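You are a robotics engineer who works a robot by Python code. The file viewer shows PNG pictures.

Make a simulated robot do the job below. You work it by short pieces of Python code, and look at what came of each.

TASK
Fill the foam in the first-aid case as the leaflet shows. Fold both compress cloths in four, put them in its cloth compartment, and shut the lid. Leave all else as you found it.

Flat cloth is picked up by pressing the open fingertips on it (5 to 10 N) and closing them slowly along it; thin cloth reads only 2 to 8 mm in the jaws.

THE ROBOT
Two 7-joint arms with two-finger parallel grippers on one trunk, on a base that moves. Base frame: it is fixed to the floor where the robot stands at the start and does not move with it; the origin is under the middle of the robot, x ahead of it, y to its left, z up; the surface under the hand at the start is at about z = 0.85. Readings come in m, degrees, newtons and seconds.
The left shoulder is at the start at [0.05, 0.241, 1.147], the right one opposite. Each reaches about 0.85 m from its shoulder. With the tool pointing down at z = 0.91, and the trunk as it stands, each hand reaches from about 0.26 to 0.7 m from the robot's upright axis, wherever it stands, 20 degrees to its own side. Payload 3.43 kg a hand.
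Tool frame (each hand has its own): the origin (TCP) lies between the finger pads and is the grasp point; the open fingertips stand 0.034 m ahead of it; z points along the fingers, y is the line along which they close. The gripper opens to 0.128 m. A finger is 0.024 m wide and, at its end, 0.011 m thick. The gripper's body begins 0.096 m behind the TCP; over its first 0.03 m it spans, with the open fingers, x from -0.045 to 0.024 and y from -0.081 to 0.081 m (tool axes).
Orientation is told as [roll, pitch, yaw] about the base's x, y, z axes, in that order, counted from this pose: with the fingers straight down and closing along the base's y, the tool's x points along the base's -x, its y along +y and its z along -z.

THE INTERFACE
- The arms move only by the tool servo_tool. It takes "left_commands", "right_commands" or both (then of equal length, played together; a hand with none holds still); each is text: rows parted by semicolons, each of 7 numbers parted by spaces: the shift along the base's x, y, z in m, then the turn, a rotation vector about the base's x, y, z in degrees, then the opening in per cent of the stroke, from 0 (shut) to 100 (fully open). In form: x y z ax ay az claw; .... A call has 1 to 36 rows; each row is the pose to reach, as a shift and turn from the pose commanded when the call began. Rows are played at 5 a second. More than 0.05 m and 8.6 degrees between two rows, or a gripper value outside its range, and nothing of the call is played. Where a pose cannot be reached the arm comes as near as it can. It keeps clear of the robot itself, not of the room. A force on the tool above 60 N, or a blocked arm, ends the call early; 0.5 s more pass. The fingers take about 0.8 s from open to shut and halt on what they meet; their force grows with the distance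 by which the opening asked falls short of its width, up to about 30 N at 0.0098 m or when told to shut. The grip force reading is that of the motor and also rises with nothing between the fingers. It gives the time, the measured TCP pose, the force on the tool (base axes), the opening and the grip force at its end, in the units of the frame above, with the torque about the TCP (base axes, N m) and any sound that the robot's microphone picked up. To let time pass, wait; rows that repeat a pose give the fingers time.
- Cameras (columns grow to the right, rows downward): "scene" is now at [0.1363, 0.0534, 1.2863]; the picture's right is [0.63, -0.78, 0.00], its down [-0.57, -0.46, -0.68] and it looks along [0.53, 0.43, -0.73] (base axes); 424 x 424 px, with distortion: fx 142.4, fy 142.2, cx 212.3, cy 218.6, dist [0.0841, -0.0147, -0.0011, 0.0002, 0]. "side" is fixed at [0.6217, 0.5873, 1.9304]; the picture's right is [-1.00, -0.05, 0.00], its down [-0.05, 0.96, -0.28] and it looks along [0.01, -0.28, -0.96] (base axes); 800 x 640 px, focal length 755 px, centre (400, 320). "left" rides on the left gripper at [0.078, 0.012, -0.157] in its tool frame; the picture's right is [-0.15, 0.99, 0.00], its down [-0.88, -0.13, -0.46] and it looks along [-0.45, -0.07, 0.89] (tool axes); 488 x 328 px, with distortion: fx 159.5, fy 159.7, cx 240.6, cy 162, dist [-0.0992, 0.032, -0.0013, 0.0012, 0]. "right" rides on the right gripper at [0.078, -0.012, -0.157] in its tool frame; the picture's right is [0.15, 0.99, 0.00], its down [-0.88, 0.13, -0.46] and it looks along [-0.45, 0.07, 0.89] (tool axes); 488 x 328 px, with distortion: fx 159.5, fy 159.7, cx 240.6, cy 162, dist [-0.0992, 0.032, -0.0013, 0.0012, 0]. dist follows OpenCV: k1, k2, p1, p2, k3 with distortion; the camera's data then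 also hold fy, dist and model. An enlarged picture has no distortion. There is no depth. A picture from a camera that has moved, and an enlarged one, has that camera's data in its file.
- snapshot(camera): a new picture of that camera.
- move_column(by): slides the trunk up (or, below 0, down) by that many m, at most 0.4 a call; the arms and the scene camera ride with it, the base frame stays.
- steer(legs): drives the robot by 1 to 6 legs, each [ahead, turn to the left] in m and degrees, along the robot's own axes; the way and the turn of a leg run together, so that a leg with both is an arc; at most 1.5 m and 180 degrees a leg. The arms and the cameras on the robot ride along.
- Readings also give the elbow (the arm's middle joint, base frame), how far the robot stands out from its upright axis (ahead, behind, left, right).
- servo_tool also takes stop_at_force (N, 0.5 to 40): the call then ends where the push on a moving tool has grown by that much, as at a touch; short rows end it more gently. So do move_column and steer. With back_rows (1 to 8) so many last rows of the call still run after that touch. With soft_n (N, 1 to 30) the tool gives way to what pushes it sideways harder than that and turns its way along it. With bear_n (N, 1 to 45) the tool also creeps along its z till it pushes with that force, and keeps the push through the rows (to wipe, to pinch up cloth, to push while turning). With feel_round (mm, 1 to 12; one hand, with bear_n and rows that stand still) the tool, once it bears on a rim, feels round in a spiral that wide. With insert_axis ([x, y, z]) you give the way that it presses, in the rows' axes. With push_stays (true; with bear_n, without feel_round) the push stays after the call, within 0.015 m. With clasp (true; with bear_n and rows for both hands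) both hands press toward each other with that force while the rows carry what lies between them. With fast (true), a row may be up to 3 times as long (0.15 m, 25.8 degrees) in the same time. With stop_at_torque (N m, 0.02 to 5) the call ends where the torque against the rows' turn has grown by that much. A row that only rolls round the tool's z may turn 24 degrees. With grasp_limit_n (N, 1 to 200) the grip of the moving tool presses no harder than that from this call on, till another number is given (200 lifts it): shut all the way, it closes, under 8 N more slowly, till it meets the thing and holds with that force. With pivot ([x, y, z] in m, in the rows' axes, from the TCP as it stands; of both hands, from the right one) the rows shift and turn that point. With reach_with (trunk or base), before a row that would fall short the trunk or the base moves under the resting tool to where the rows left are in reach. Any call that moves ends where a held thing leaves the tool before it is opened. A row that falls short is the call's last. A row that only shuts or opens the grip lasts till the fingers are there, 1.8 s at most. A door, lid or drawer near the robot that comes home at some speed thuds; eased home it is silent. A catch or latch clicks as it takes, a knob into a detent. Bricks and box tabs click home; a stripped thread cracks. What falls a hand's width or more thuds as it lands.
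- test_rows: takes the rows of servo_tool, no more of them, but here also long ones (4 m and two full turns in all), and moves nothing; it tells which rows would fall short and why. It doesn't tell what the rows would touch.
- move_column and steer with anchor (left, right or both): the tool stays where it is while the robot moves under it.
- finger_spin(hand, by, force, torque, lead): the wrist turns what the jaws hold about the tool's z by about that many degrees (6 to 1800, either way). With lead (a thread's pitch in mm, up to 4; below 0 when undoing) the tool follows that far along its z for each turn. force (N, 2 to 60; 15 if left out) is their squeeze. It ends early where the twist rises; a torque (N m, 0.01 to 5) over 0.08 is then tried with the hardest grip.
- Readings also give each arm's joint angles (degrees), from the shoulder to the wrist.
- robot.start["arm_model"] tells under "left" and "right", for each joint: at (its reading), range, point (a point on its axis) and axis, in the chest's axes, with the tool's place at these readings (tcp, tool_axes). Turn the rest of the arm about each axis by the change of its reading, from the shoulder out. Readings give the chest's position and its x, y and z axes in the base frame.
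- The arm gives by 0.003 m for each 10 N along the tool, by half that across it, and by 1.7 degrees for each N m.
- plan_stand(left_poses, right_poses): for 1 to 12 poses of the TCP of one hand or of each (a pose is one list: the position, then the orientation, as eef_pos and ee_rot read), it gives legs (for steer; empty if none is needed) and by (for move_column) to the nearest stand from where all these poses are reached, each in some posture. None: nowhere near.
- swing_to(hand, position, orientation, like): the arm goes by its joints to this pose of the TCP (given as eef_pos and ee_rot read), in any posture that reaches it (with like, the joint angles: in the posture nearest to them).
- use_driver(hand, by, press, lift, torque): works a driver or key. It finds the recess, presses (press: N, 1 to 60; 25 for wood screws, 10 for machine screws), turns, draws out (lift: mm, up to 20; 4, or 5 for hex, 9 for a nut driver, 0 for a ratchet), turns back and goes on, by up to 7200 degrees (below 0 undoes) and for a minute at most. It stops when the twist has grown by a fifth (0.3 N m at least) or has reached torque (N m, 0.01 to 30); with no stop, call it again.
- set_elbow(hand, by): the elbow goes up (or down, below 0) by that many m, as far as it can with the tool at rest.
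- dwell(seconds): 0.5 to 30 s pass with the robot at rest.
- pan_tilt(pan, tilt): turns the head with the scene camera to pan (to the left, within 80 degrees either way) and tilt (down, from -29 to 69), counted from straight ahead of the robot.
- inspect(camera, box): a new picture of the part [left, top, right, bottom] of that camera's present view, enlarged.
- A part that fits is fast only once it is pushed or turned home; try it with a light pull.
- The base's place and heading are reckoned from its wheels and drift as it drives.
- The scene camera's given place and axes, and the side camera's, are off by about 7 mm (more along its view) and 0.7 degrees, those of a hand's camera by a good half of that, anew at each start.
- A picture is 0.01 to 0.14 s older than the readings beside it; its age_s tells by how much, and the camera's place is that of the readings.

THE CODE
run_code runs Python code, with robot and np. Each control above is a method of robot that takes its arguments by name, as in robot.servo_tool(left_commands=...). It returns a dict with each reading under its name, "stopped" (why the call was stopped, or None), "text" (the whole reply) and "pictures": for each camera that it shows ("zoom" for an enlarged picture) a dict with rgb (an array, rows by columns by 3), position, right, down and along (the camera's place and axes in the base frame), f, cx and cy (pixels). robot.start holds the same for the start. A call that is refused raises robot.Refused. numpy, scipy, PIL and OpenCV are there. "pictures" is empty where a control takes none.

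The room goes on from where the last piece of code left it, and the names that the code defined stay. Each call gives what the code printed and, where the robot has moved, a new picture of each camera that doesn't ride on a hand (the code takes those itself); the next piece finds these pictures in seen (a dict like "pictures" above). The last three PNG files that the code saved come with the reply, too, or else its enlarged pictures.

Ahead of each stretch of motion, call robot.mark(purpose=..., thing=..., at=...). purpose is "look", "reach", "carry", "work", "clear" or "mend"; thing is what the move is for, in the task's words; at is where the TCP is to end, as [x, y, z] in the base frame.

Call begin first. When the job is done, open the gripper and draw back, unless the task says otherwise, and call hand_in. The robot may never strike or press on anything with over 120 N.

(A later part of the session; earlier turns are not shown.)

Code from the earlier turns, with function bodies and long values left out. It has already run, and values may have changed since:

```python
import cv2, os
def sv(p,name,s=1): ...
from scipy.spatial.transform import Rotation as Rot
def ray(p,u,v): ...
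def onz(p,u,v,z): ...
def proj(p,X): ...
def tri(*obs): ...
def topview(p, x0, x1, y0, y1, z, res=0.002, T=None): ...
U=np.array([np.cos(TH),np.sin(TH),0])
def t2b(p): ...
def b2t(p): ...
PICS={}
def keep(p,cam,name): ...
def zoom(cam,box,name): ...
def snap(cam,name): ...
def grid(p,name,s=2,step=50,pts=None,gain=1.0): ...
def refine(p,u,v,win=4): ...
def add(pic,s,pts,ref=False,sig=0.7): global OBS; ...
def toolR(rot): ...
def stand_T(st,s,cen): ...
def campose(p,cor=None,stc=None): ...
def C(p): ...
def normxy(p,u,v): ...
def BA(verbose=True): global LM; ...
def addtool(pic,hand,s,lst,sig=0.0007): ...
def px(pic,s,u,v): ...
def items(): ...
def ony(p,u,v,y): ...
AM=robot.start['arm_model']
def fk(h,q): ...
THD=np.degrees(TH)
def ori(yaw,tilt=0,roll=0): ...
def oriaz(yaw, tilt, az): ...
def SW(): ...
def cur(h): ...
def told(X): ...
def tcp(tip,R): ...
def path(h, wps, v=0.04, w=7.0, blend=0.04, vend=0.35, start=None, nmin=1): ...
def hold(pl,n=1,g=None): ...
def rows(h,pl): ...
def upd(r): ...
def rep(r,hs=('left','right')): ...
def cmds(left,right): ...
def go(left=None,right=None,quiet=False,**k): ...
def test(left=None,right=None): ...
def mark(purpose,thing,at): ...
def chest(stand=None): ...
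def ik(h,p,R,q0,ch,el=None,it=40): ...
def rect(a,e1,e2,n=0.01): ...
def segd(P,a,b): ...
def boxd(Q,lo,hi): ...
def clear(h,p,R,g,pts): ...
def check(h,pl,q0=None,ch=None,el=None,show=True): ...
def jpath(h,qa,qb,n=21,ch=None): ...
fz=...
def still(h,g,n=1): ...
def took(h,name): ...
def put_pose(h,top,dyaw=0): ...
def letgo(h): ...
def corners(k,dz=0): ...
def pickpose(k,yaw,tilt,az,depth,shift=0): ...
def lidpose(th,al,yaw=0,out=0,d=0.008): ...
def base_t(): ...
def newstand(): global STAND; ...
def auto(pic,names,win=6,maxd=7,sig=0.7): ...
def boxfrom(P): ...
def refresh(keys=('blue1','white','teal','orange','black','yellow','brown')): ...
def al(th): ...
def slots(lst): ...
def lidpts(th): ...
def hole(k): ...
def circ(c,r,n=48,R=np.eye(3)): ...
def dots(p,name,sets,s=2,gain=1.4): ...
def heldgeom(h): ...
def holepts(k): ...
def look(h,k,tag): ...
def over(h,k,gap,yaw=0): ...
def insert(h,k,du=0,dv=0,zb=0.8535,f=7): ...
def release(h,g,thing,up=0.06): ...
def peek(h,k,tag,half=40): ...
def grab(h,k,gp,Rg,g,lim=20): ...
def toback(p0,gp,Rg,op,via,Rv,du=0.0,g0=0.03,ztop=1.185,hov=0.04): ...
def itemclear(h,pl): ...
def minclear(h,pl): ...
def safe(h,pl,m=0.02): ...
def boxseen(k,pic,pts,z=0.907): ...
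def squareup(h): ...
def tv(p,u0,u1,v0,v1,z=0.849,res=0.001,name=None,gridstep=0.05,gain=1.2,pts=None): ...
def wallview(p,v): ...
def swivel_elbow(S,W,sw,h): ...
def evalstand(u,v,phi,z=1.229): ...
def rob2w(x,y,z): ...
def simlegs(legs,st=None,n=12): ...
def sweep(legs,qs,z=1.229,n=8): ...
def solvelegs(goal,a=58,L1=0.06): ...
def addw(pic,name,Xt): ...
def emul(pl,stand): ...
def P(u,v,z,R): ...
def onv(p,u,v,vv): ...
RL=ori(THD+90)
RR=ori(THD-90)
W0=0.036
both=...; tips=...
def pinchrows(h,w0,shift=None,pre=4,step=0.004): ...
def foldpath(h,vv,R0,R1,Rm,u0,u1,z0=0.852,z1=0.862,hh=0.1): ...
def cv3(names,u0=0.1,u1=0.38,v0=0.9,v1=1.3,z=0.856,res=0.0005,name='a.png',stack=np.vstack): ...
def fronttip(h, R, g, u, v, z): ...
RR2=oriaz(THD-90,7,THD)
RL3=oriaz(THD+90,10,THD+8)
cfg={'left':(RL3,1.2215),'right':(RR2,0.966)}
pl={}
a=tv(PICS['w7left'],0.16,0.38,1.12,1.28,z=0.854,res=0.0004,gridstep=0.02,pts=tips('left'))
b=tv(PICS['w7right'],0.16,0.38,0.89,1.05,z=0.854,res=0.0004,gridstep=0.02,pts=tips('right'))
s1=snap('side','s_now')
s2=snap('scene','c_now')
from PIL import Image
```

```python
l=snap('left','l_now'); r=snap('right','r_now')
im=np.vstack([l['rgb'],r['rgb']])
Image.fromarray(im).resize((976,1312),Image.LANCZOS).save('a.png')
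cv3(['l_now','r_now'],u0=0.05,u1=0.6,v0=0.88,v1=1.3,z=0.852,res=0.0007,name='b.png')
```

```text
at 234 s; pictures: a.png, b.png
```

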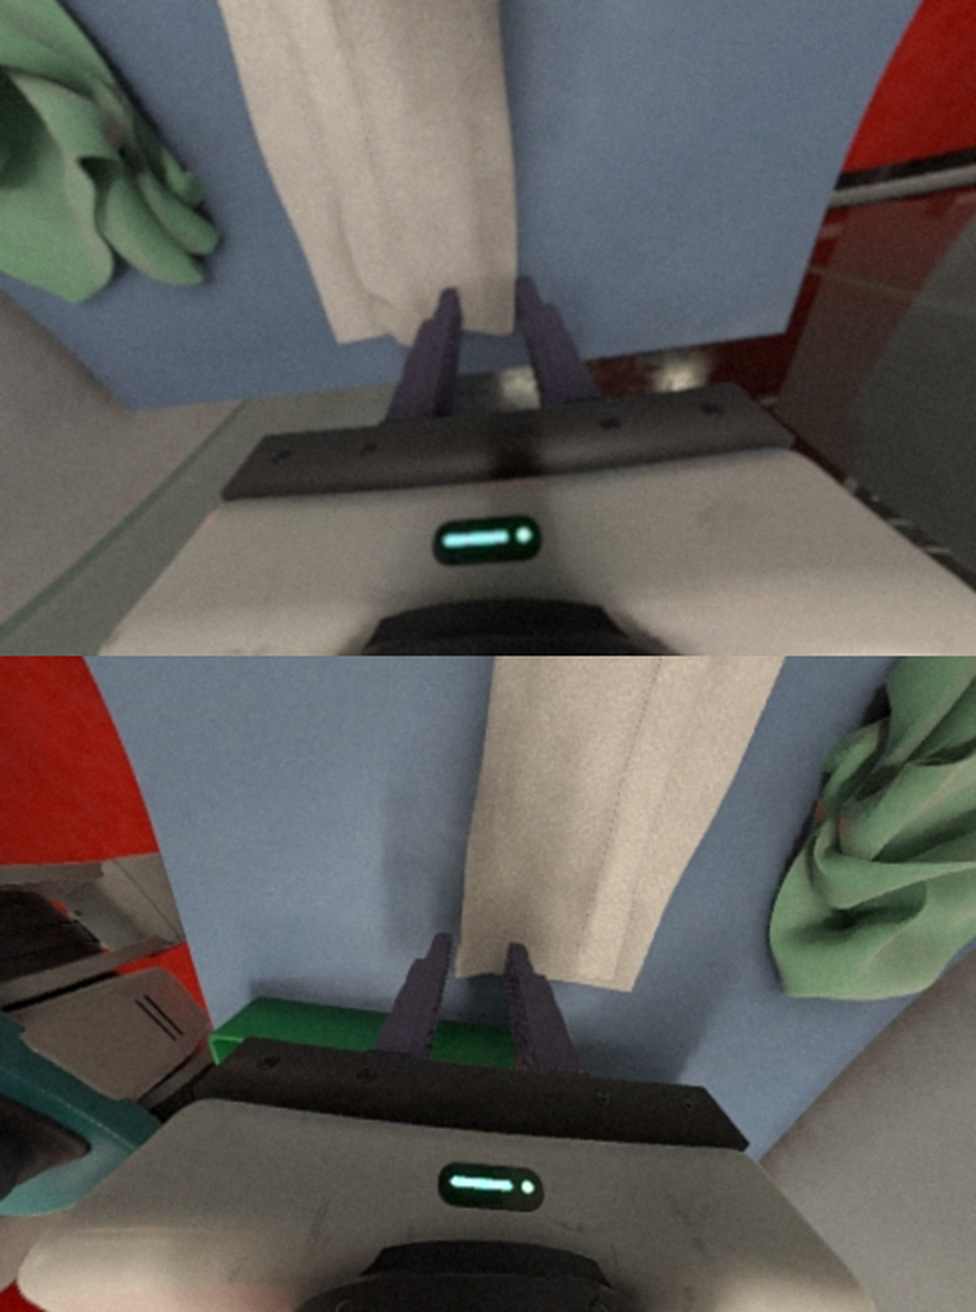

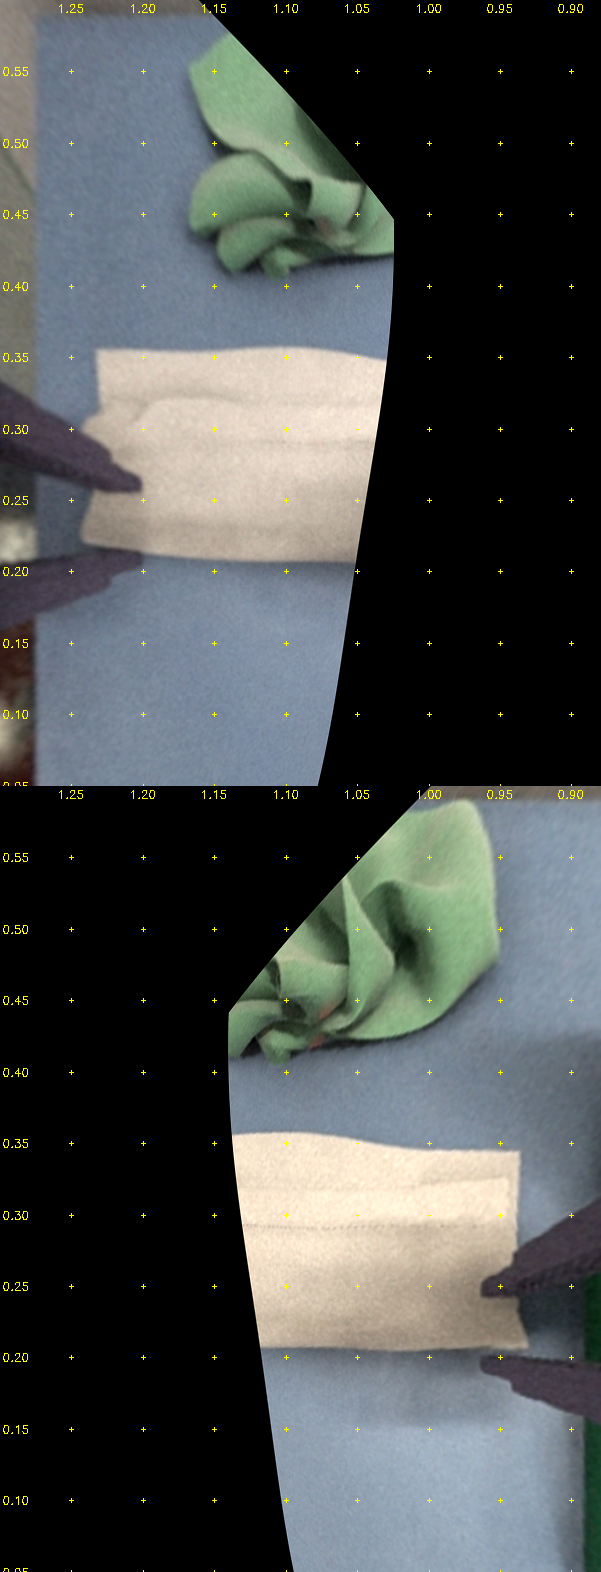

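```python
q1=fz('right','g_r',t2b([0.46,1.07,0.865]),55); q2=fz('left','g_l',t2b([0.46,1.09,0.865]),55)
sv(np.vstack([cv2.resize(q['rgb'],None,fx=2,fy=2,interpolation=cv2.INTER_CUBIC) for q in(q1,q2)]),'a.png')
```

```text
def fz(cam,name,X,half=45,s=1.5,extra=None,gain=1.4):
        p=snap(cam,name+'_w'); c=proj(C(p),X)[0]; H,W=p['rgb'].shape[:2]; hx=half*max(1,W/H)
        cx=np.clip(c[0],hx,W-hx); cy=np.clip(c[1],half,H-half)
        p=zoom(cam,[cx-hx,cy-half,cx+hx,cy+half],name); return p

at 234 s; pictures: a.png
```

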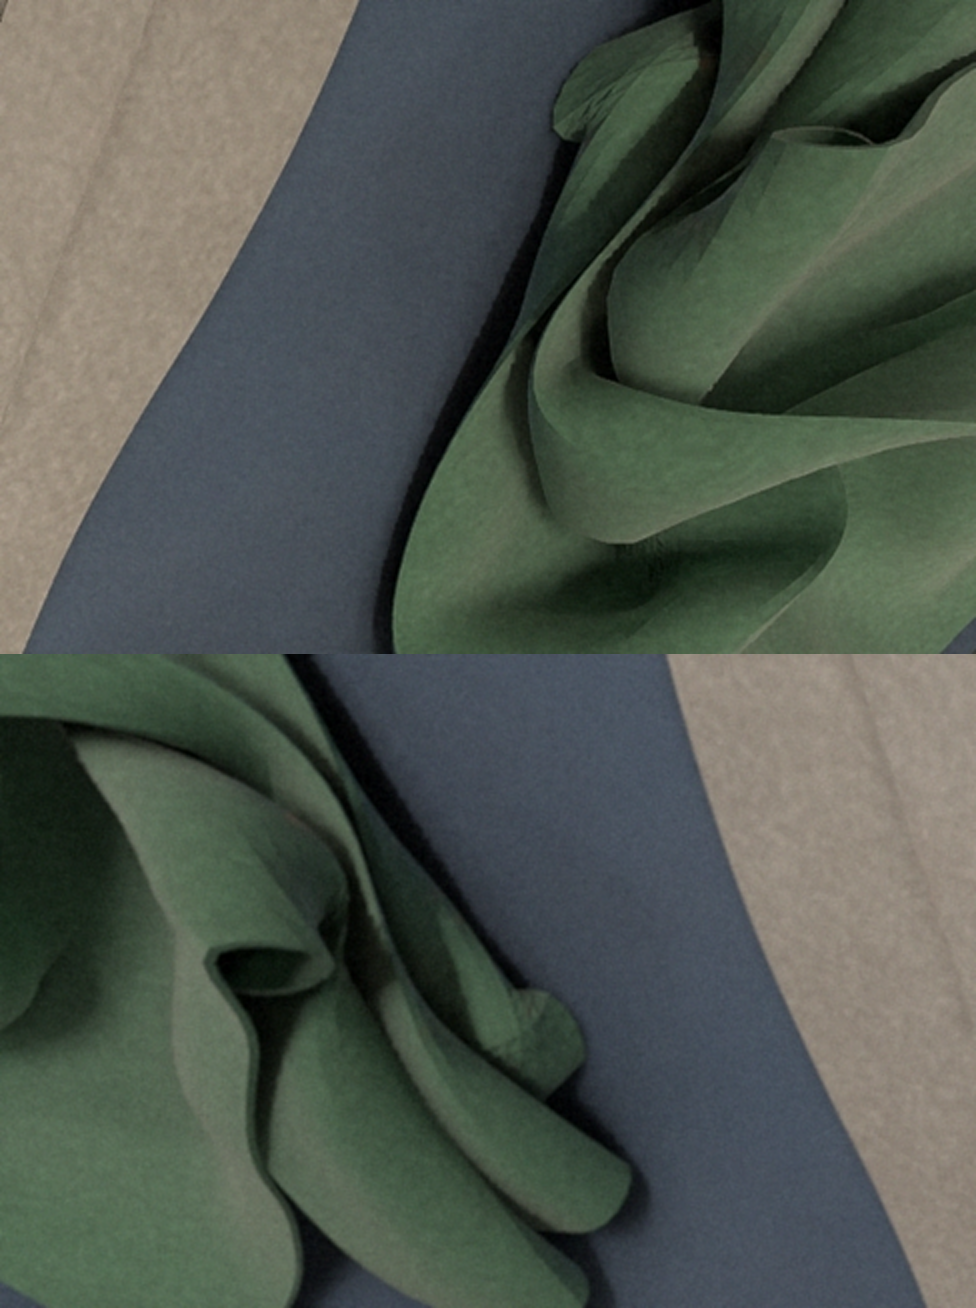

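```python
print(AM['left']['range']); print(AM['right']['range'])
def dv(a): return np.array([np.cos(np.radians(a)),np.sin(np.radians(a))])
def PT(c,z,R): return P(c[0],c[1],z,R)
def pairposes(c,ang,half,z,camin=True,tilt=0):
    # ang: direction from right hand to left hand; tilt: bodies lean outward
    out={}
    for h,s in(('left',1),('right',-1)):
        outw=ang if s>0 else ang+180
        yaw=outw if camin else outw-180
        R0=ori(THD+yaw)
        o=np.r_[dv(THD+outw),0]; ax=np.cross([0,0,1],o)
        R=Rot.from_rotvec(ax*np.radians(tilt)).as_matrix()@R0
        out[h]=(PT(np.array(c)+s*half*dv(ang),z,R),R)
    return out
pp=pairposes((0.2,1.1),90,0.06,0.86,True,20); print(b2t(pp['left'][0]),b2t(pp['right'][0]), np.abs(pairposes((0.2,1.1),90,0.06,0.86)['left'][1]-RL).max())
def seq(keys,**kw):
    L=[];Rr=[]
    for k in keys:
        pp=pairposes(*k[:6]); g=k[6] if len(k)>6 else 0.0
        L.append((*pp['left'],g)); Rr.append((*pp['right'],g))
    return L,Rr
base=[((0.29,1.08),90,0.124,1.0,True,0),((0.276,1.025),45,0.124,0.99,True,0),((0.1625,1.1375),45,0.124,0.862,True,0),((0.1625,1.1375),45,0.124,0.92,True,0,0.036)]
for camin,tilt in((False,0),(False,8),(True,20),(True,25)):
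    if camin: mid=[((0.18,1.12),90,0.14,0.95,True,tilt/2,0.036)]
    else: mid=[]
    keys=base+mid
    L,Rr=seq(keys)
    if not camin:
        # intermediate: both yaw -45 more, positions half way
        L.append((PT((0.2,1.2),0.95,ori(THD+0)),ori(THD+0),0.036)); Rr.append((PT((0.16,1.0),0.95,ori(THD-180)),ori(THD-180),0.036))
    L2,R2=seq([((0.2025,1.0975),135,0.058,0.90,camin,tilt,0.036),((0.2025,1.0975),135,0.058,0.853,camin,tilt,0.036),((0.2025,1.0975),135,0.058,1.06,camin,tilt),((0.22,0.93),110,0.058,1.07,camin,tilt),((0.255,0.79),90,0.058,1.0,camin,tilt),((0.105,0.79),90,0.058,0.87,camin,tilt)])
    print('=====',camin,tilt)
    test(L+L2,Rr+R2)
    check('left',L+L2); check('right',Rr+R2)
```

```text
[[-66.0, 170.0], [-23.0, 147.0], [-147.0, 147.0], [2.0, 144.0], [-164.0, 164.0], [-115.0, 115.0], [-172.0, 172.0]]
[[-66.0, 170.0], [-23.0, 147.0], [-147.0, 147.0], [2.0, 144.0], [-164.0, 164.0], [-115.0, 115.0], [-172.0, 172.0]]
[0.2    1.1716 0.8919] [0.2    1.0284 0.8919] 0.0
===== False 0
left hand would fall short: row 2, 3 (row 2: joint 4 at its end (1 is at the shoulder); short by 0.118 m and 45.0 degrees; another posture of the arm reaches the last pose; with reach_with the robot looks for a place from which the rows are in reach)
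right hand would fall short: row 11 (row 11: joint 3, 7 at its end (1 is at the shoulder); short by 0.172 m and 0.0 degrees; another posture of the arm reaches the last pose; with reach_with the robot looks for a place from which the rows are in reach)
left 11 rows ikerr 0.2849 {'leaflet': (0.373, 'body', 9), 'wall': (0.179, 'body', 1), 'lid': (0.033, 'body', 9), 'glass': (0.043, 'body', 3)} q [  73.  -22. -102.    3.  113.  -99.  -93.] elbow [0.018 0.989 1.143] 
     qmin [  73.  -22. -115.    3.  101. -114.  -93.] qmax [102.  -2. -91.   8. 118. -83.  72.]
right 11 rows ikerr 0.1096 {'leaflet': (0.215, 'cam', 9), 'wall': (0.265, 'body', 0), 'lid': (0.016, 'body', 0), 'glass': (0.195, 'cam', 3)} q [ 121.   33. -146.  124.  -65.   45.  171.] elbow [0.23  0.526 1.353] 
     qmin [  90.  -16. -146.   37.  -74.   45.   -8.] qmax [ 137.   42. -107.  124.  -54.   89.  171.]
===== False 8
left hand would fall short: row 2, 3 (row 2: joint 4 at its end (1 is at the shoulder); short by 0.118 m and 45.0 degrees; another posture of the arm reaches the last pose; with reach_with the robot looks for a place from which the rows are in reach)
right hand would fall short: row 11 (row 11: joint 3, 7 at its end (1 is at the shoulder); short by 0.169 m and 0.0 degrees; another posture of the arm reaches the last pose; with reach_with the robot looks for a place from which the rows are in reach)
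left 11 rows ikerr 0.2614 {'leaflet': (0.391, 'body', 9), 'wall': (0.179, 'body', 1), 'lid': (0.031, 'body', 9), 'glass': (0.043, 'body', 3)} q [  73.  -22. -100.    3.  115.  -99.  -95.] elbow [0.018 0.989 1.142] 
     qmin [  73.  -22. -107.    3.   93. -113.  -95.] qmax [102.  -2. -80.   8. 118. -83.  72.]
right 11 rows ikerr 0.1047 {'leaflet': (0.174, 'fore', 10), 'wall': (0.252, 'cam', 5), 'lid': (0.016, 'body', 0), 'glass': (0.195, 'cam', 3)} q [ 119.   54. -146.  131.  -81.   43.  171.] elbow [0.216 0.424 1.309] 
     qmin [  90.  -16. -146.   42.  -81.   43.   -8.] qmax [ 136.   54. -107.  131.  -51.   84.  171.]
===== True 20
left hand would fall short: row 2, 3 (row 2: joint 4 at its end (1 is at the shoulder); short by 0.118 m and 45.0 degrees; another posture of the arm reaches the last pose; with reach_with the robot looks for a place from which the rows are in reach)
right hand would fall short: row 11 (row 11: joint 4 at its end (1 is at the shoulder); short by 0.05 m and 0.0 degrees; the last pose is in reach with the trunk moved by -0.25 m; with reach_with the robot looks for a place from which the rows are in reach)
left 11 rows ikerr 0.2319 {'leaflet': (0.395, 'cam', 9), 'wall': (0.179, 'body', 1), 'lid': (0.031, 'body', 9), 'glass': (-0.047, 'wrist', 4)} q [ 71. -22. -98.   3. 119. -99.  82.] elbow [0.017 0.988 1.137] 
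     qmin [  71.  -22. -107.    3.   80. -112.   22.] qmax [ 99.   9. -56.   8. 126. -83. 109.]
right 11 rows ikerr 0.0271 {'leaflet': (0.137, 'upper', 10), 'wall': (0.251, 'wrist', 5), 'lid': (0.016, 'body', 0), 'glass': (0.195, 'cam', 3)} q [  80.   69. -110.  143. -120.   57.   17.] elbow [0.19  0.366 1.199] 
     qmin [  80.  -16. -116.   45. -120.   57.  -67.] qmax [112.  73. -94. 143. -62.  85.  66.]
===== True 25
left hand would fall short: row 2, 3 (row 2: joint 4 at its end (1 is at the shoulder); short by 0.118 m and 45.0 degrees; another posture of the arm reaches the last pose; with reach_with the robot looks for a place from which the rows are in reach)
right hand would fall short: row 11 (row 11: joint 4 at its end (1 is at the shoulder); short by 0.061 m and 0.0 degrees; the last pose is in reach with the trunk moved by -0.3 m; with reach_with the robot looks for a place from which the rows are in reach)
left 11 rows ikerr 0.2221 {'leaflet': (0.404, 'fing', 9), 'wall': (0.179, 'body', 1), 'lid': (0.031, 'body', 9), 'glass': (-0.051, 'wrist', 4)} q [ 71. -22. -90.   3. 113. -99.  81.] elbow [0.016 0.988 1.136] 
     qmin [  71.  -22. -107.    3.   82. -112.   22.] qmax [ 98.   9. -54.   8. 128. -83. 106.]
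right 11 rows ikerr 0.0304 {'leaflet': (0.156, 'upper', 10), 'wall': (0.236, 'wrist', 7), 'lid': (0.009, 'fore', 6), 'glass': (0.195, 'cam', 3)} q [  75.   75. -109.  143. -121.   49.   11.] elbow [0.167 0.339 1.198] 
     qmin [  75.  -16. -116.   45. -121.   49.  -71.] qmax [112.  78. -92. 143. -60.  83.  66.]
at 234 s; pictures: scene, side
```

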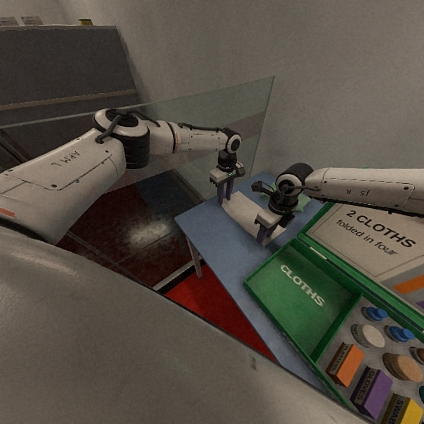

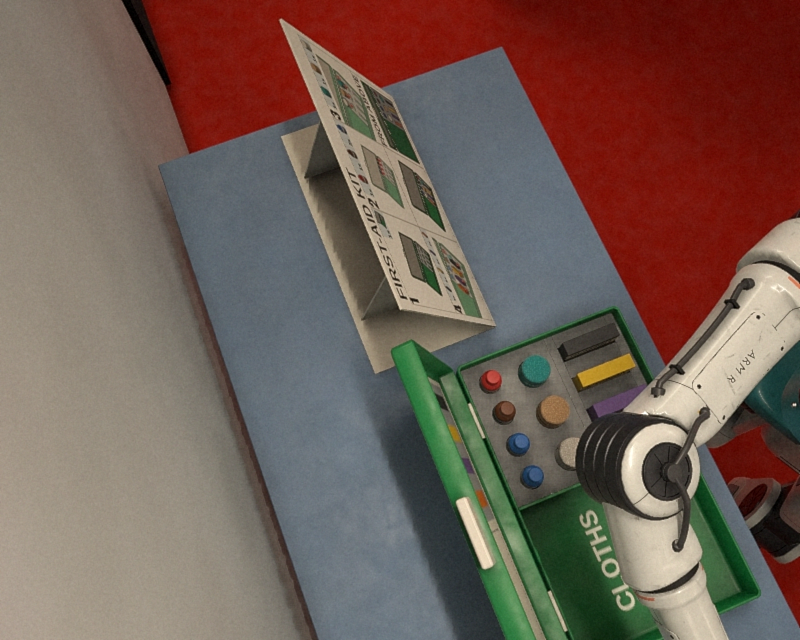

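```python
def test(left=None,right=None): print(robot.test_rows(**cmds(left,right))['text'].split('\npictures')[0][:700])
for psi,cend in((90,(0.06,1.07)),(75,(0.08,1.095))):
    cend=np.array(cend); dd=dv(psi+90); cs=cend-0.155*dd; cm=cend-0.057*dd
    L,Rr=seq([((0.225,1.075),90,0.124,0.98,True,0),(cs,psi,0.124,0.99,True,0),(cend,psi,0.124,0.862,True,0),(cend,psi,0.124,0.91,True,0,0.036)])
    L.append((PT(cm+[-0.05,0.11],0.92,ori(THD+psi-45)),ori(THD+psi-45),0.036)); Rr.append((PT(cm+[0.03,-0.1],0.92,ori(THD+psi-225)),ori(THD+psi-225),0.036))
    L2,R2=seq([(cm,psi+90,0.056,0.89,False,0,0.036),(cm,psi+90,0.056,0.853,False,0,0.036),(cm,psi+90,0.056,1.06,False,0),((0.15,0.97),135,0.056,1.07,False,0),((0.18,0.88),110,0.056,1.07,False,0),((0.245,0.79),90,0.056,1.0,False,0),((0.105,0.79),90,0.056,0.87,False,0)])
    print('=====',psi,cs,cm)
    test(L+L2,Rr+R2)
    for h,pl in(('left',L+L2),('right',Rr+R2)):
        fine=path(h,[(p,R,g,0.001) for p,R,g in pl],v=0.04,w=8); check(h,fine)
```

```text
===== 90 [0.215 1.07 ] [0.117 1.07 ]
right hand would fall short: row 12 (row 12: joint 3, 7 at its end (1 is at the shoulder); short by 0.173 m and 0.0 degrees; another posture of the arm reaches the last pose; with reach_with the robot looks for a place from which the rows are in reach)
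left 46 rows ikerr 0.0000 {'leaflet': (0.374, 'body', 40), 'wall': (0.312, 'body', 39), 'lid': (0.045, 'body', 39), 'glass': (0.011, 'upper', 8)} q [  93.    0. -109.  101.   89.  -71.  -17.] elbow [0.002 1.111 1.237] 
     qmin [  92.  -11. -118.   53.   87.  -90.  -44.] qmax [117.  52. -94. 117. 111. -67. 113.]
right 46 rows ikerr 0.1093 {'leaflet': (0.223, 'cam', 39), 'wall': (0.311, 'body', 39), 'lid': (0.044, 'body', 39), 'glass': (0.21, 'body', 26)} q [ 121.   32. -146.  123.  -64.   44.  171.] elbow [0.229 0.531 1.354] 
     qmin [  92.  -16. -146.   50.  -86.   44.    5.] qmax [ 140.   39. -106.  124.  -57.   88.  171.]
===== 75 [0.2297 1.0549] [0.1351 1.0802]
right hand would fall short: row 12 (row 12: joint 3, 7 at its end (1 is at the shoulder); short by 0.173 m and 0.0 degrees; another posture of the arm reaches the last pose; with reach_with the robot looks for a place from which the rows are in reach)
left 46 rows ikerr 0.0000 {'leaflet': (0.374, 'body', 40), 'wall': (0.296, 'body', 4), 'lid': (0.044, 'body', 39), 'glass': (0.021, 'upper', 17)} q [  93.   -0. -109.  101.   89.  -71.  -17.] elbow [0.002 1.111 1.238] 
     qmin [  92.  -12. -114.   50.   87.  -90.  -44.] qmax [115.  48. -94. 111. 111. -69.  95.]
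right 45 rows ikerr 0.1093 {'leaflet': (0.224, 'cam', 39), 'wall': (0.312, 'body', 38), 'lid': (0.044, 'body', 0), 'glass': (0.205, 'body', 28)} q [ 121.   32. -146.  123.  -64.   44.  171.] elbow [0.229 0.531 1.354] 
     qmin [  92.  -16. -146.   48.  -82.   44.    5.] qmax [ 139.   39. -108.  124.  -57.   87.  171.]
at 234 s; pictures: scene, side
```

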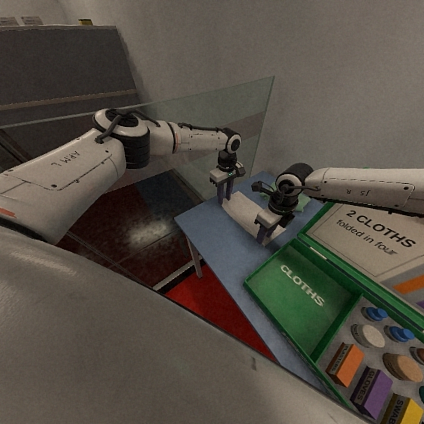

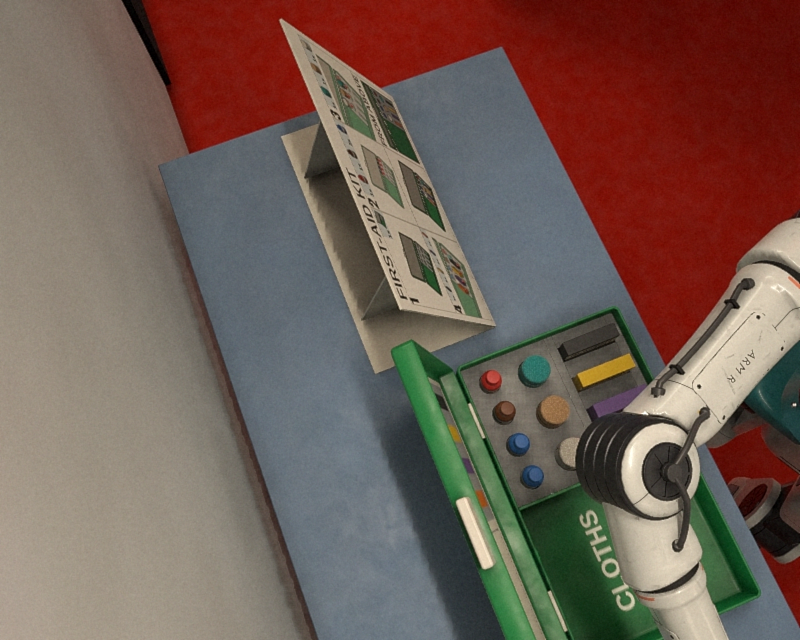

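```python
print(U, W0)
pL=P(0.2296,1.2064,0.8535,RL); pR=P(0.2214,0.9583,0.8535,RR)
mark('mend','white compress cloth',pL)
l=path('left',[(P(0.2296,1.2064,0.864,RL),RL,W0,0.004),(pL,RL,W0)],v=0.01); r=path('right',[(pR,RR,W0)],v=0.01)
r_=go(l,r)
r_=go(pinchrows('left',W0,0.016*U),pinchrows('right',W0,0.016*U),bear_n=7)
both('wf')
```

```text
[0.9078 0.4195 0.    ] 0.036
t 235.6 stopped: None chest z 1.2286
  left T [0.2301 1.2061 0.8873] rot [0.0, 0.0, 114.4] w 0.0359 gf 0.2 F [-1.2, 2.2, 2.3] M [-0.45, -0.18, 0.2] q [87.9, 19.5, -110.5, 51.4, 102.0, -72.3, 92.2] el [-0.057  1.198  1.211]
  right T [0.2214 0.9575 0.8873] rot [-0.1, 0.2, -65.7] w 0.0362 gf 0.0 F [0.3, 1.7, 2.7] M [-0.16, 0.09, -0.03] q [93.2, 8.2, -114.5, 78.7, -81.6, 66.9, 6.3] el [0.232 0.679 1.237]
  > left joints allow a turn about the tool's z of: [260.0, -80.0]
  > right joints allow a turn about the tool's z of: [170.0, -170.0]
t 238.7 stopped: None chest z 1.2286
  left T [0.2459 1.2056 0.8867] rot [-0.5, 0.0, 114.5] w 0.0081 gf 10.6 F [-1.2, -0.3, 6.2] M [-0.3, 0.1, 0.0] q [86.3, 15.6, -109.2, 43.9, 102.4, -73.1, 89.1] el [-0.043  1.182  1.203]
  right T [0.2368 0.9588 0.8862] rot [0.2, 0.5, -65.5] w 0.0108 gf 28.3 F [-3.2, 2.7, 6.5] M [-0.19, -0.33, -0.2] q [92.4, 8.3, -114.3, 75.7, -81.4, 67.1, 3.2] el [0.233 0.679 1.233]
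  > left joints allow a turn about the tool's z of: [260.0, -80.0]
  > right joints allow a turn about the tool's z of: [170.0, -170.0]
at 239 s; pictures: scene, side, b.png
```

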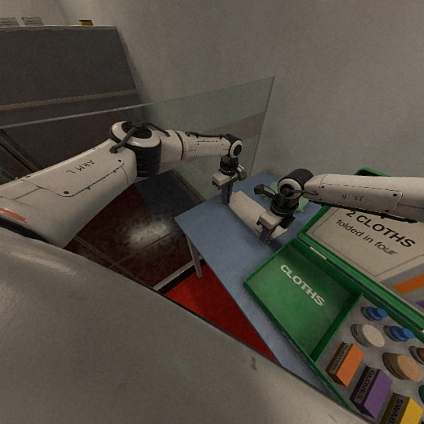

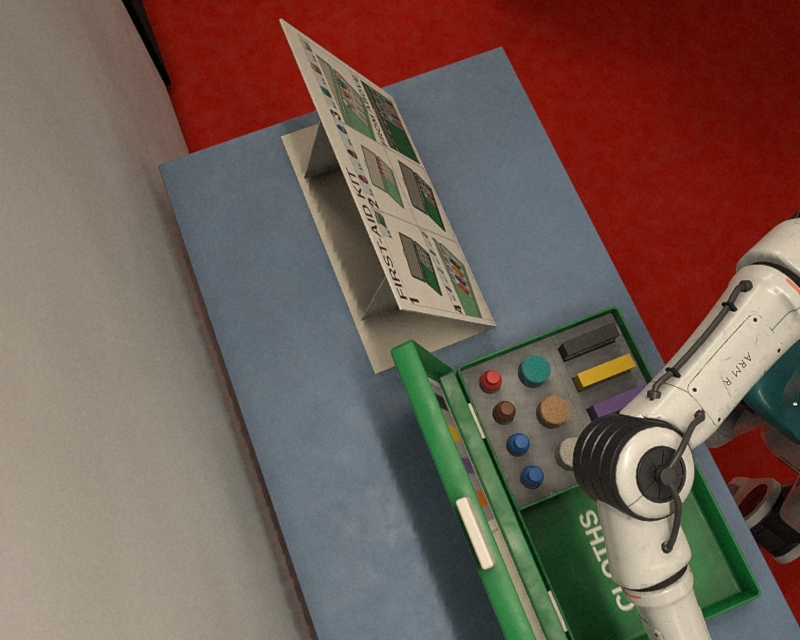

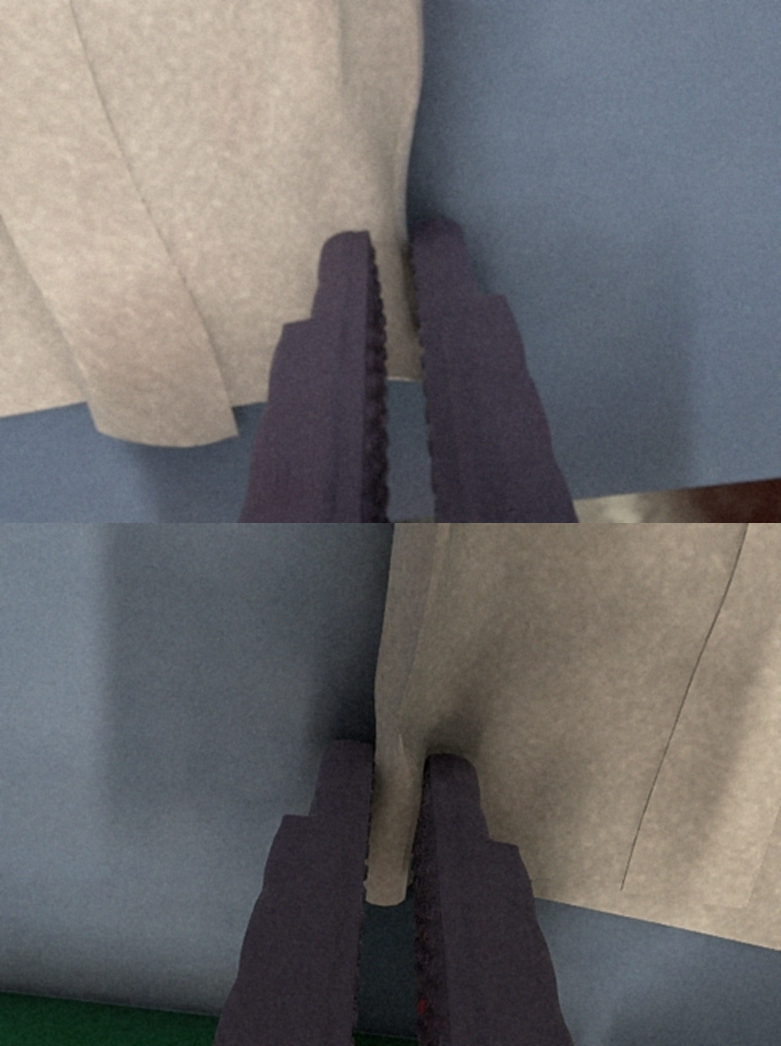

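```python
r=robot.snapshot(camera='left'); print(r['text'][:900])
ims=[]
for h in('left','right'):
    p,R=cur(h); q=fz(h,'wg'+h,p+0.03*R[:,2],27); ims.append(cv2.resize(np.clip(q['rgb']*1.5,0,255).astype(np.uint8),None,fx=1.6,fy=1.6,interpolation=cv2.INTER_CUBIC))
sv(np.vstack(ims),'b.png')
p,R=cur('left'); q=fz('right','wg_rl',p+0.03*R[:,2],30); q2=fz('scene','wg_sl',p+0.03*R[:,2],25)
sv(cv2.resize(np.clip(q2['rgb']*1.5,0,255).astype(np.uint8),None,fx=2,fy=2,interpolation=cv2.INTER_CUBIC),'a.png')
cv3(['wgleft_w','wgright_w'],u0=0.15,u1=0.4,v0=0.9,v1=1.28,z=0.853,res=0.0005,name='c.png')
```

```text
taken
at 239 s; pictures: b.png, a.png, c.png
```

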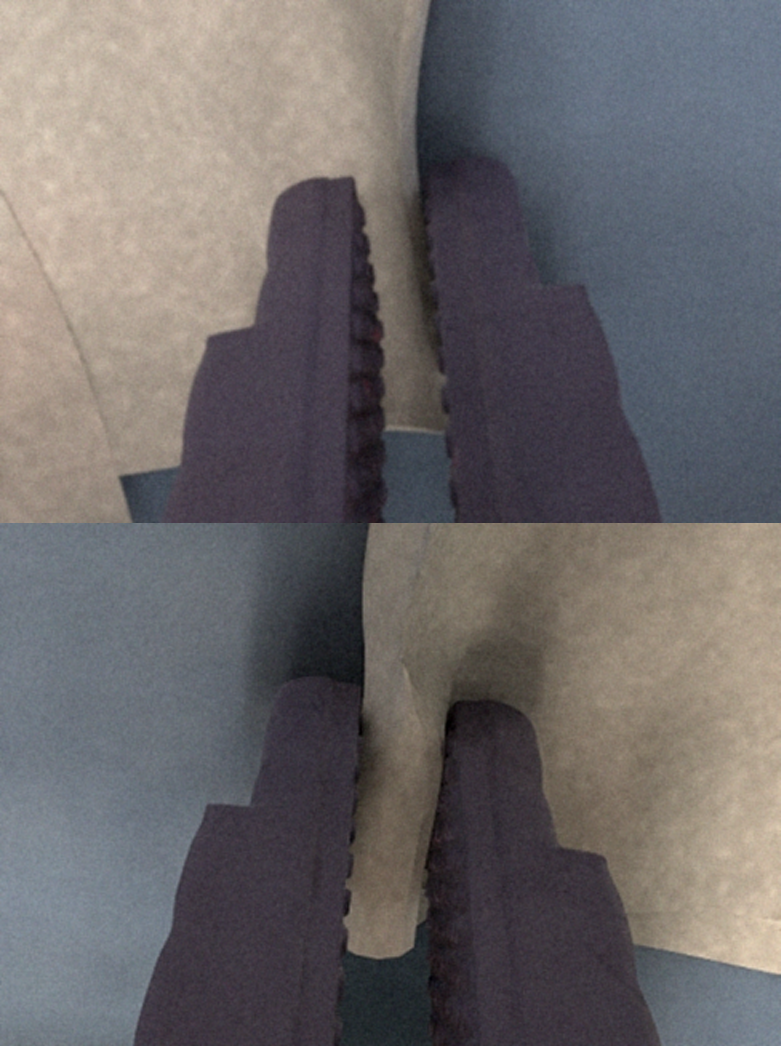

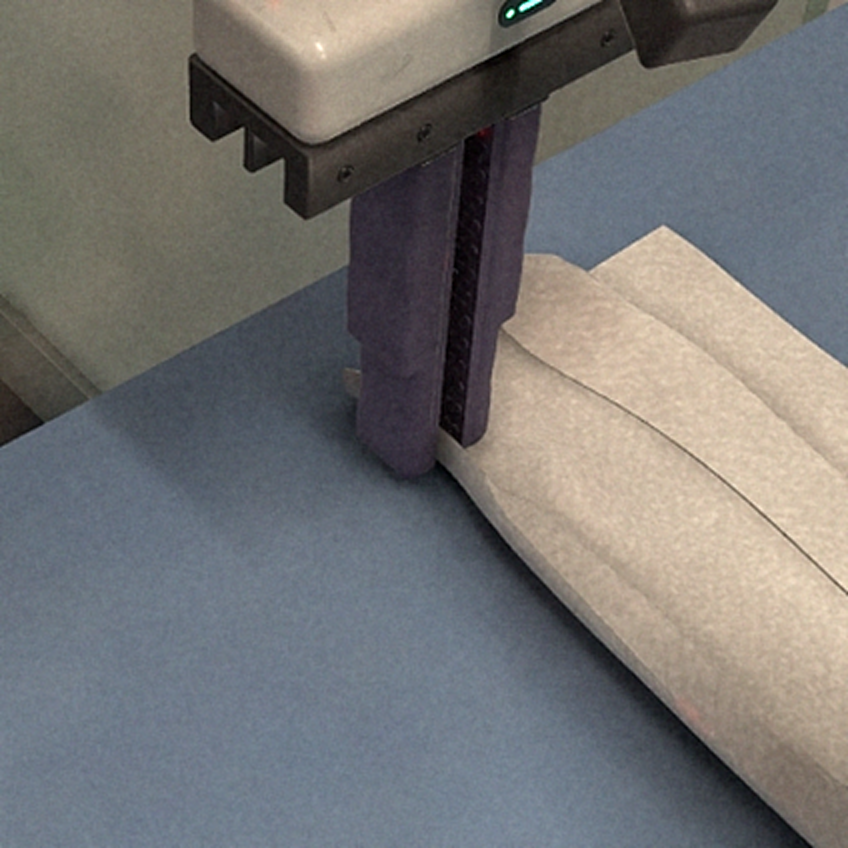

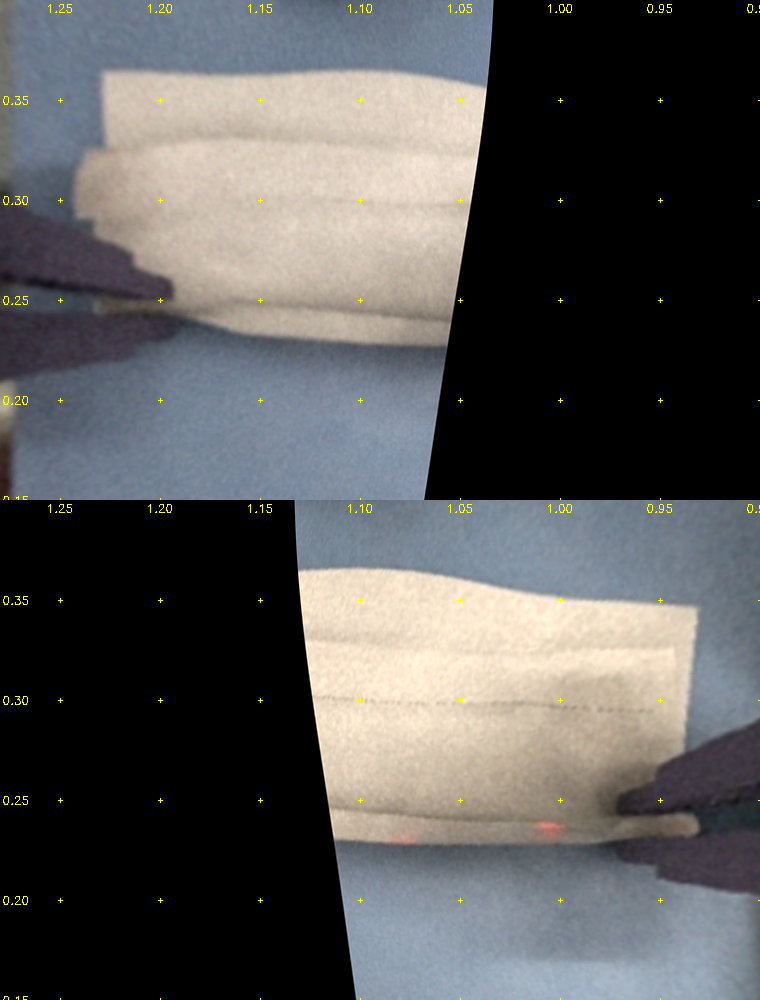

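```python
pL,_=cur('left'); pR,_=cur('right')
mark('mend','white compress cloth',pL+[0,0,0.14])
l=path('left',[(pL+[0,0,0.02],RL,0)],v=0.008); r=path('right',[(pR+[0,0,0.0205],RR,0)],v=0.008)
r_=go(l,r)
both('wh',35)
p,R=cur('left'); q2=fz('scene','wh_sl',t2b([0.26,1.09,0.87]),45)
sv(cv2.resize(np.clip(q2['rgb']*1.5,0,255).astype(np.uint8),None,fx=2,fy=2,interpolation=cv2.INTER_CUBIC),'a.png')
```

```text
t 240.3 stopped: None chest z 1.2286
  left T [0.2449 1.2064 0.9017] rot [0.1, 0.0, 114.4] w 0.0024 gf 29.7 F [-1.0, 2.7, -1.5] M [-0.59, -0.15, -0.1] q [87.9, 16.2, -108.6, 45.1, 102.3, -75.2, 89.5] el [-0.045  1.185  1.211]
  right T [0.2379 0.958  0.903 ] rot [-0.4, -0.3, -65.6] w 0.0108 gf 28.1 F [0.9, 2.2, -0.9] M [-0.32, 0.1, -0.1] q [94.0, 8.7, -113.2, 75.9, -79.8, 69.5, 2.6] el [0.233 0.676 1.242]
  > left joints allow a turn about the tool's z of: [260.0, -80.0]
  > right joints allow a turn about the tool's z of: [170.0, -170.0]
at 240 s; pictures: scene, side, b.png, a.png
```

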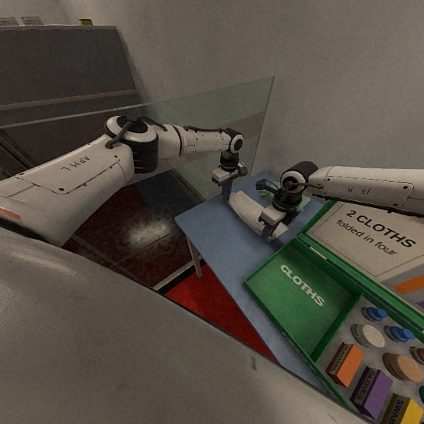

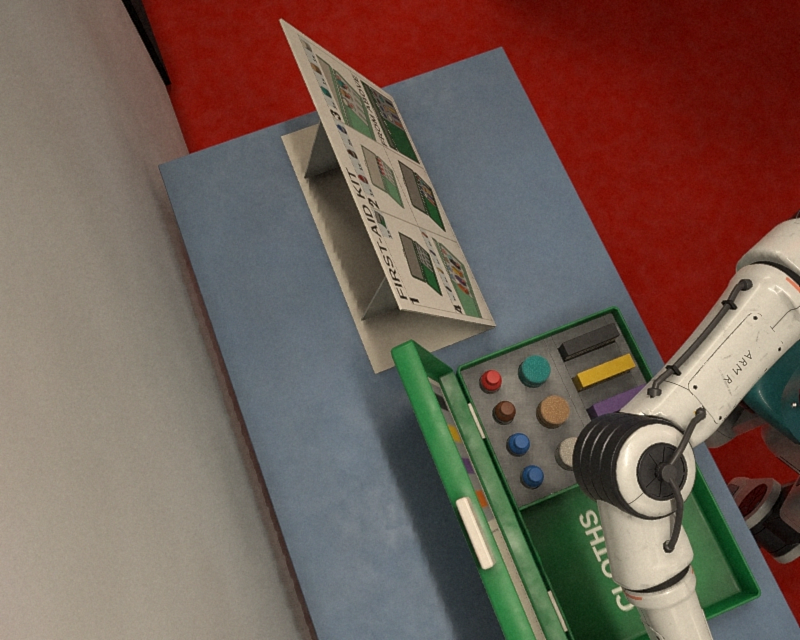

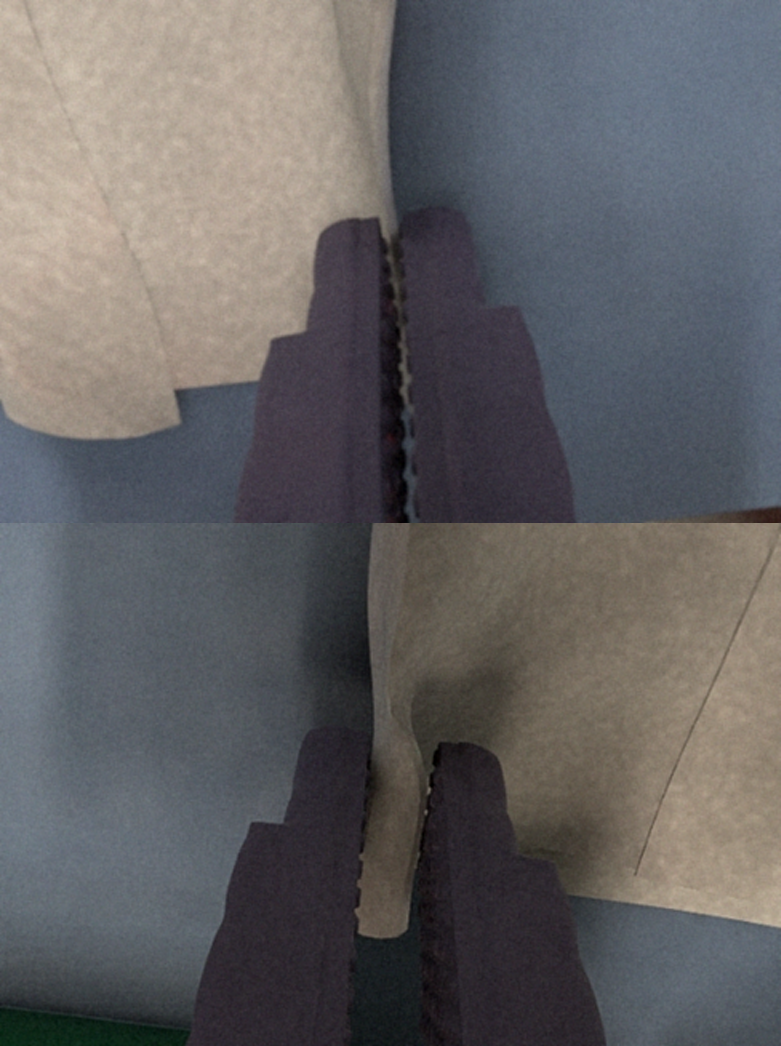

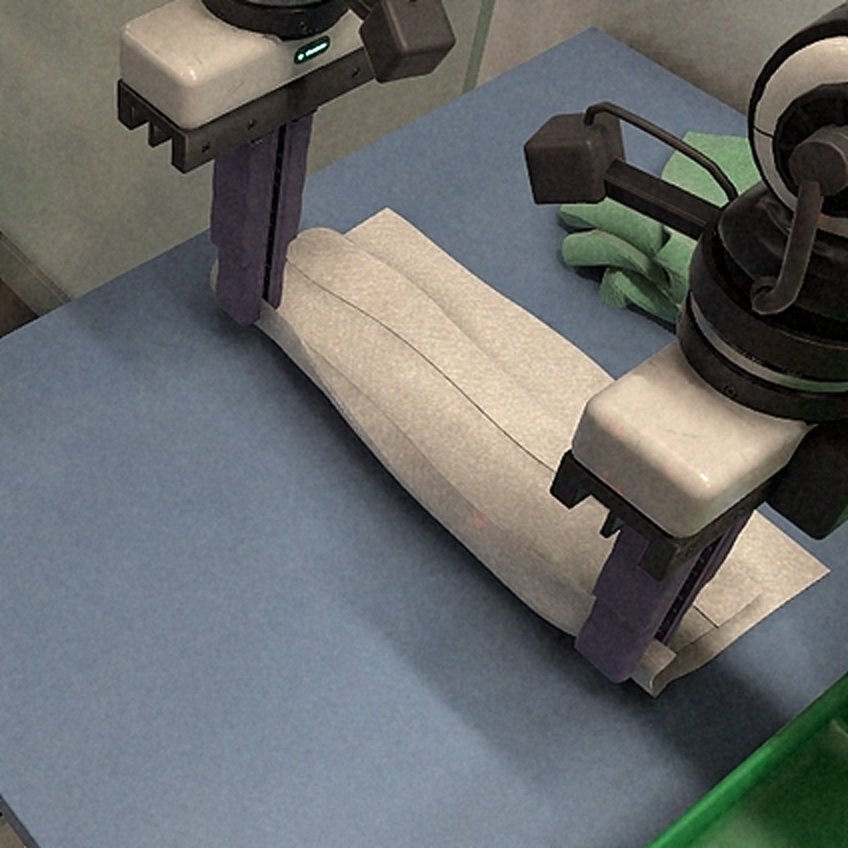

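```python
def pairpath(keys,v=0.03,w=6,g=0.0,camin=True,tilt=0,blend=0.03,vend=0.35):
    # keys: (centre, angle right->left, half, tipz[,dzL]); rigid pair, synchronised rows
    pl_,pr_=cur('left'),cur('right')
    tl=b2t(pl_[0]+0.034*pl_[1][:,2]); tr=b2t(pr_[0]+0.034*pr_[1][:,2])
    c0=(tl+tr)/2; d=(tl-tr)[:2]; a0=np.degrees(np.arctan2(d[1],d[0])); h0=np.linalg.norm(d)/2
    a0=a0+360*round((keys[0][1]-a0)/360)
    Rz=lambda a:Rot.from_euler('z',a,degrees=True).as_matrix()
    wps=[(np.array([*k[0],k[3]]),Rz(k[1]-a0),k[2],k[4] if len(k)>4 else blend) for k in keys]
    pl=path('left',wps,v=v,w=w,vend=vend,start=(c0,np.eye(3),h0))
    L=[];Rr=[]
    for c,M,hf in pl:
        e=M@np.r_[d/np.linalg.norm(d),0]
        RLn=M@pl_[1]; RRn=M@pr_[1]
        L.append((P(*(c+hf*e),RLn),RLn,g)); Rr.append((P(*(c-hf*e),RRn),RRn,g))
    return L,Rr
L,Rr=pairpath([((0.245,1.08),88,0.1255,0.95),((0.235,1.062),87,0.1255,1.005)],v=0.025)
check('left',L); check('right',Rr)
r_=go(L,Rr)
q2=fz('scene','wi_s',t2b([0.24,1.06,0.93]),55)
sv(cv2.resize(np.clip(q2['rgb']*1.5,0,255).astype(np.uint8),None,fx=2,fy=2,interpolation=cv2.INTER_CUBIC),'a.png')
l=snap('left','wi_l'); r=snap('right','wi_r'); sv(cv2.resize(np.vstack([l['rgb'],r['rgb']]),None,fx=2,fy=2,interpolation=cv2.INTER_CUBIC),'b.png')
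```

```text
left 8 rows ikerr 0.0000 {'leaflet': (0.662, 'cam', 7), 'wall': (0.306, 'body', 3), 'lid': (0.217, 'cam', 7), 'glass': (0.079, 'wrist', 1)} q [ 102.   19. -106.   53.  106.  -87.   93.] elbow [-0.058  1.193  1.284] 
     qmin [  89.   17. -108.   46.  103.  -87.   90.] qmax [ 102.   19. -106.   53.  106.  -76.   93.]
right 8 rows ikerr 0.0000 {'leaflet': (0.251, 'upper', 0), 'wall': (0.314, 'body', 2), 'lid': (0.028, 'body', 0), 'glass': (0.281, 'cam', 0)} q [ 108.   15. -106.   85.  -71.   81.    5.] elbow [0.233 0.64  1.317] 
     qmin [  95.    9. -113.   76.  -79.   70.    3.] qmax [ 108.   15. -106.   85.  -71.   81.    5.]
t 242.4 stopped: None chest z 1.2284
  left T [0.2419 1.1871 1.0386] rot [0.5, 0.1, 113.4] w 0.0024 gf 30.2 F [0.7, 1.8, 0.5] M [-0.54, 0.22, 0.07] q [101.4, 18.3, -105.5, 52.5, 105.9, -87.9, 93.2] el [-0.056  1.191  1.283]
  right T [0.2281 0.9369 1.0391] rot [-0.3, -0.8, -67.1] w 0.0108 gf 28.6 F [1.6, 3.0, -0.7] M [-0.28, 0.42, -0.08] q [107.6, 14.4, -105.6, 84.4, -71.4, 81.9, 5.7] el [0.232 0.643 1.315]
  > left joints allow a turn about the tool's z of: [260.0, -80.0]
  > right joints allow a turn about the tool's z of: [190.0, -180.0]
at 243 s; pictures: scene, side, a.png, b.png
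```

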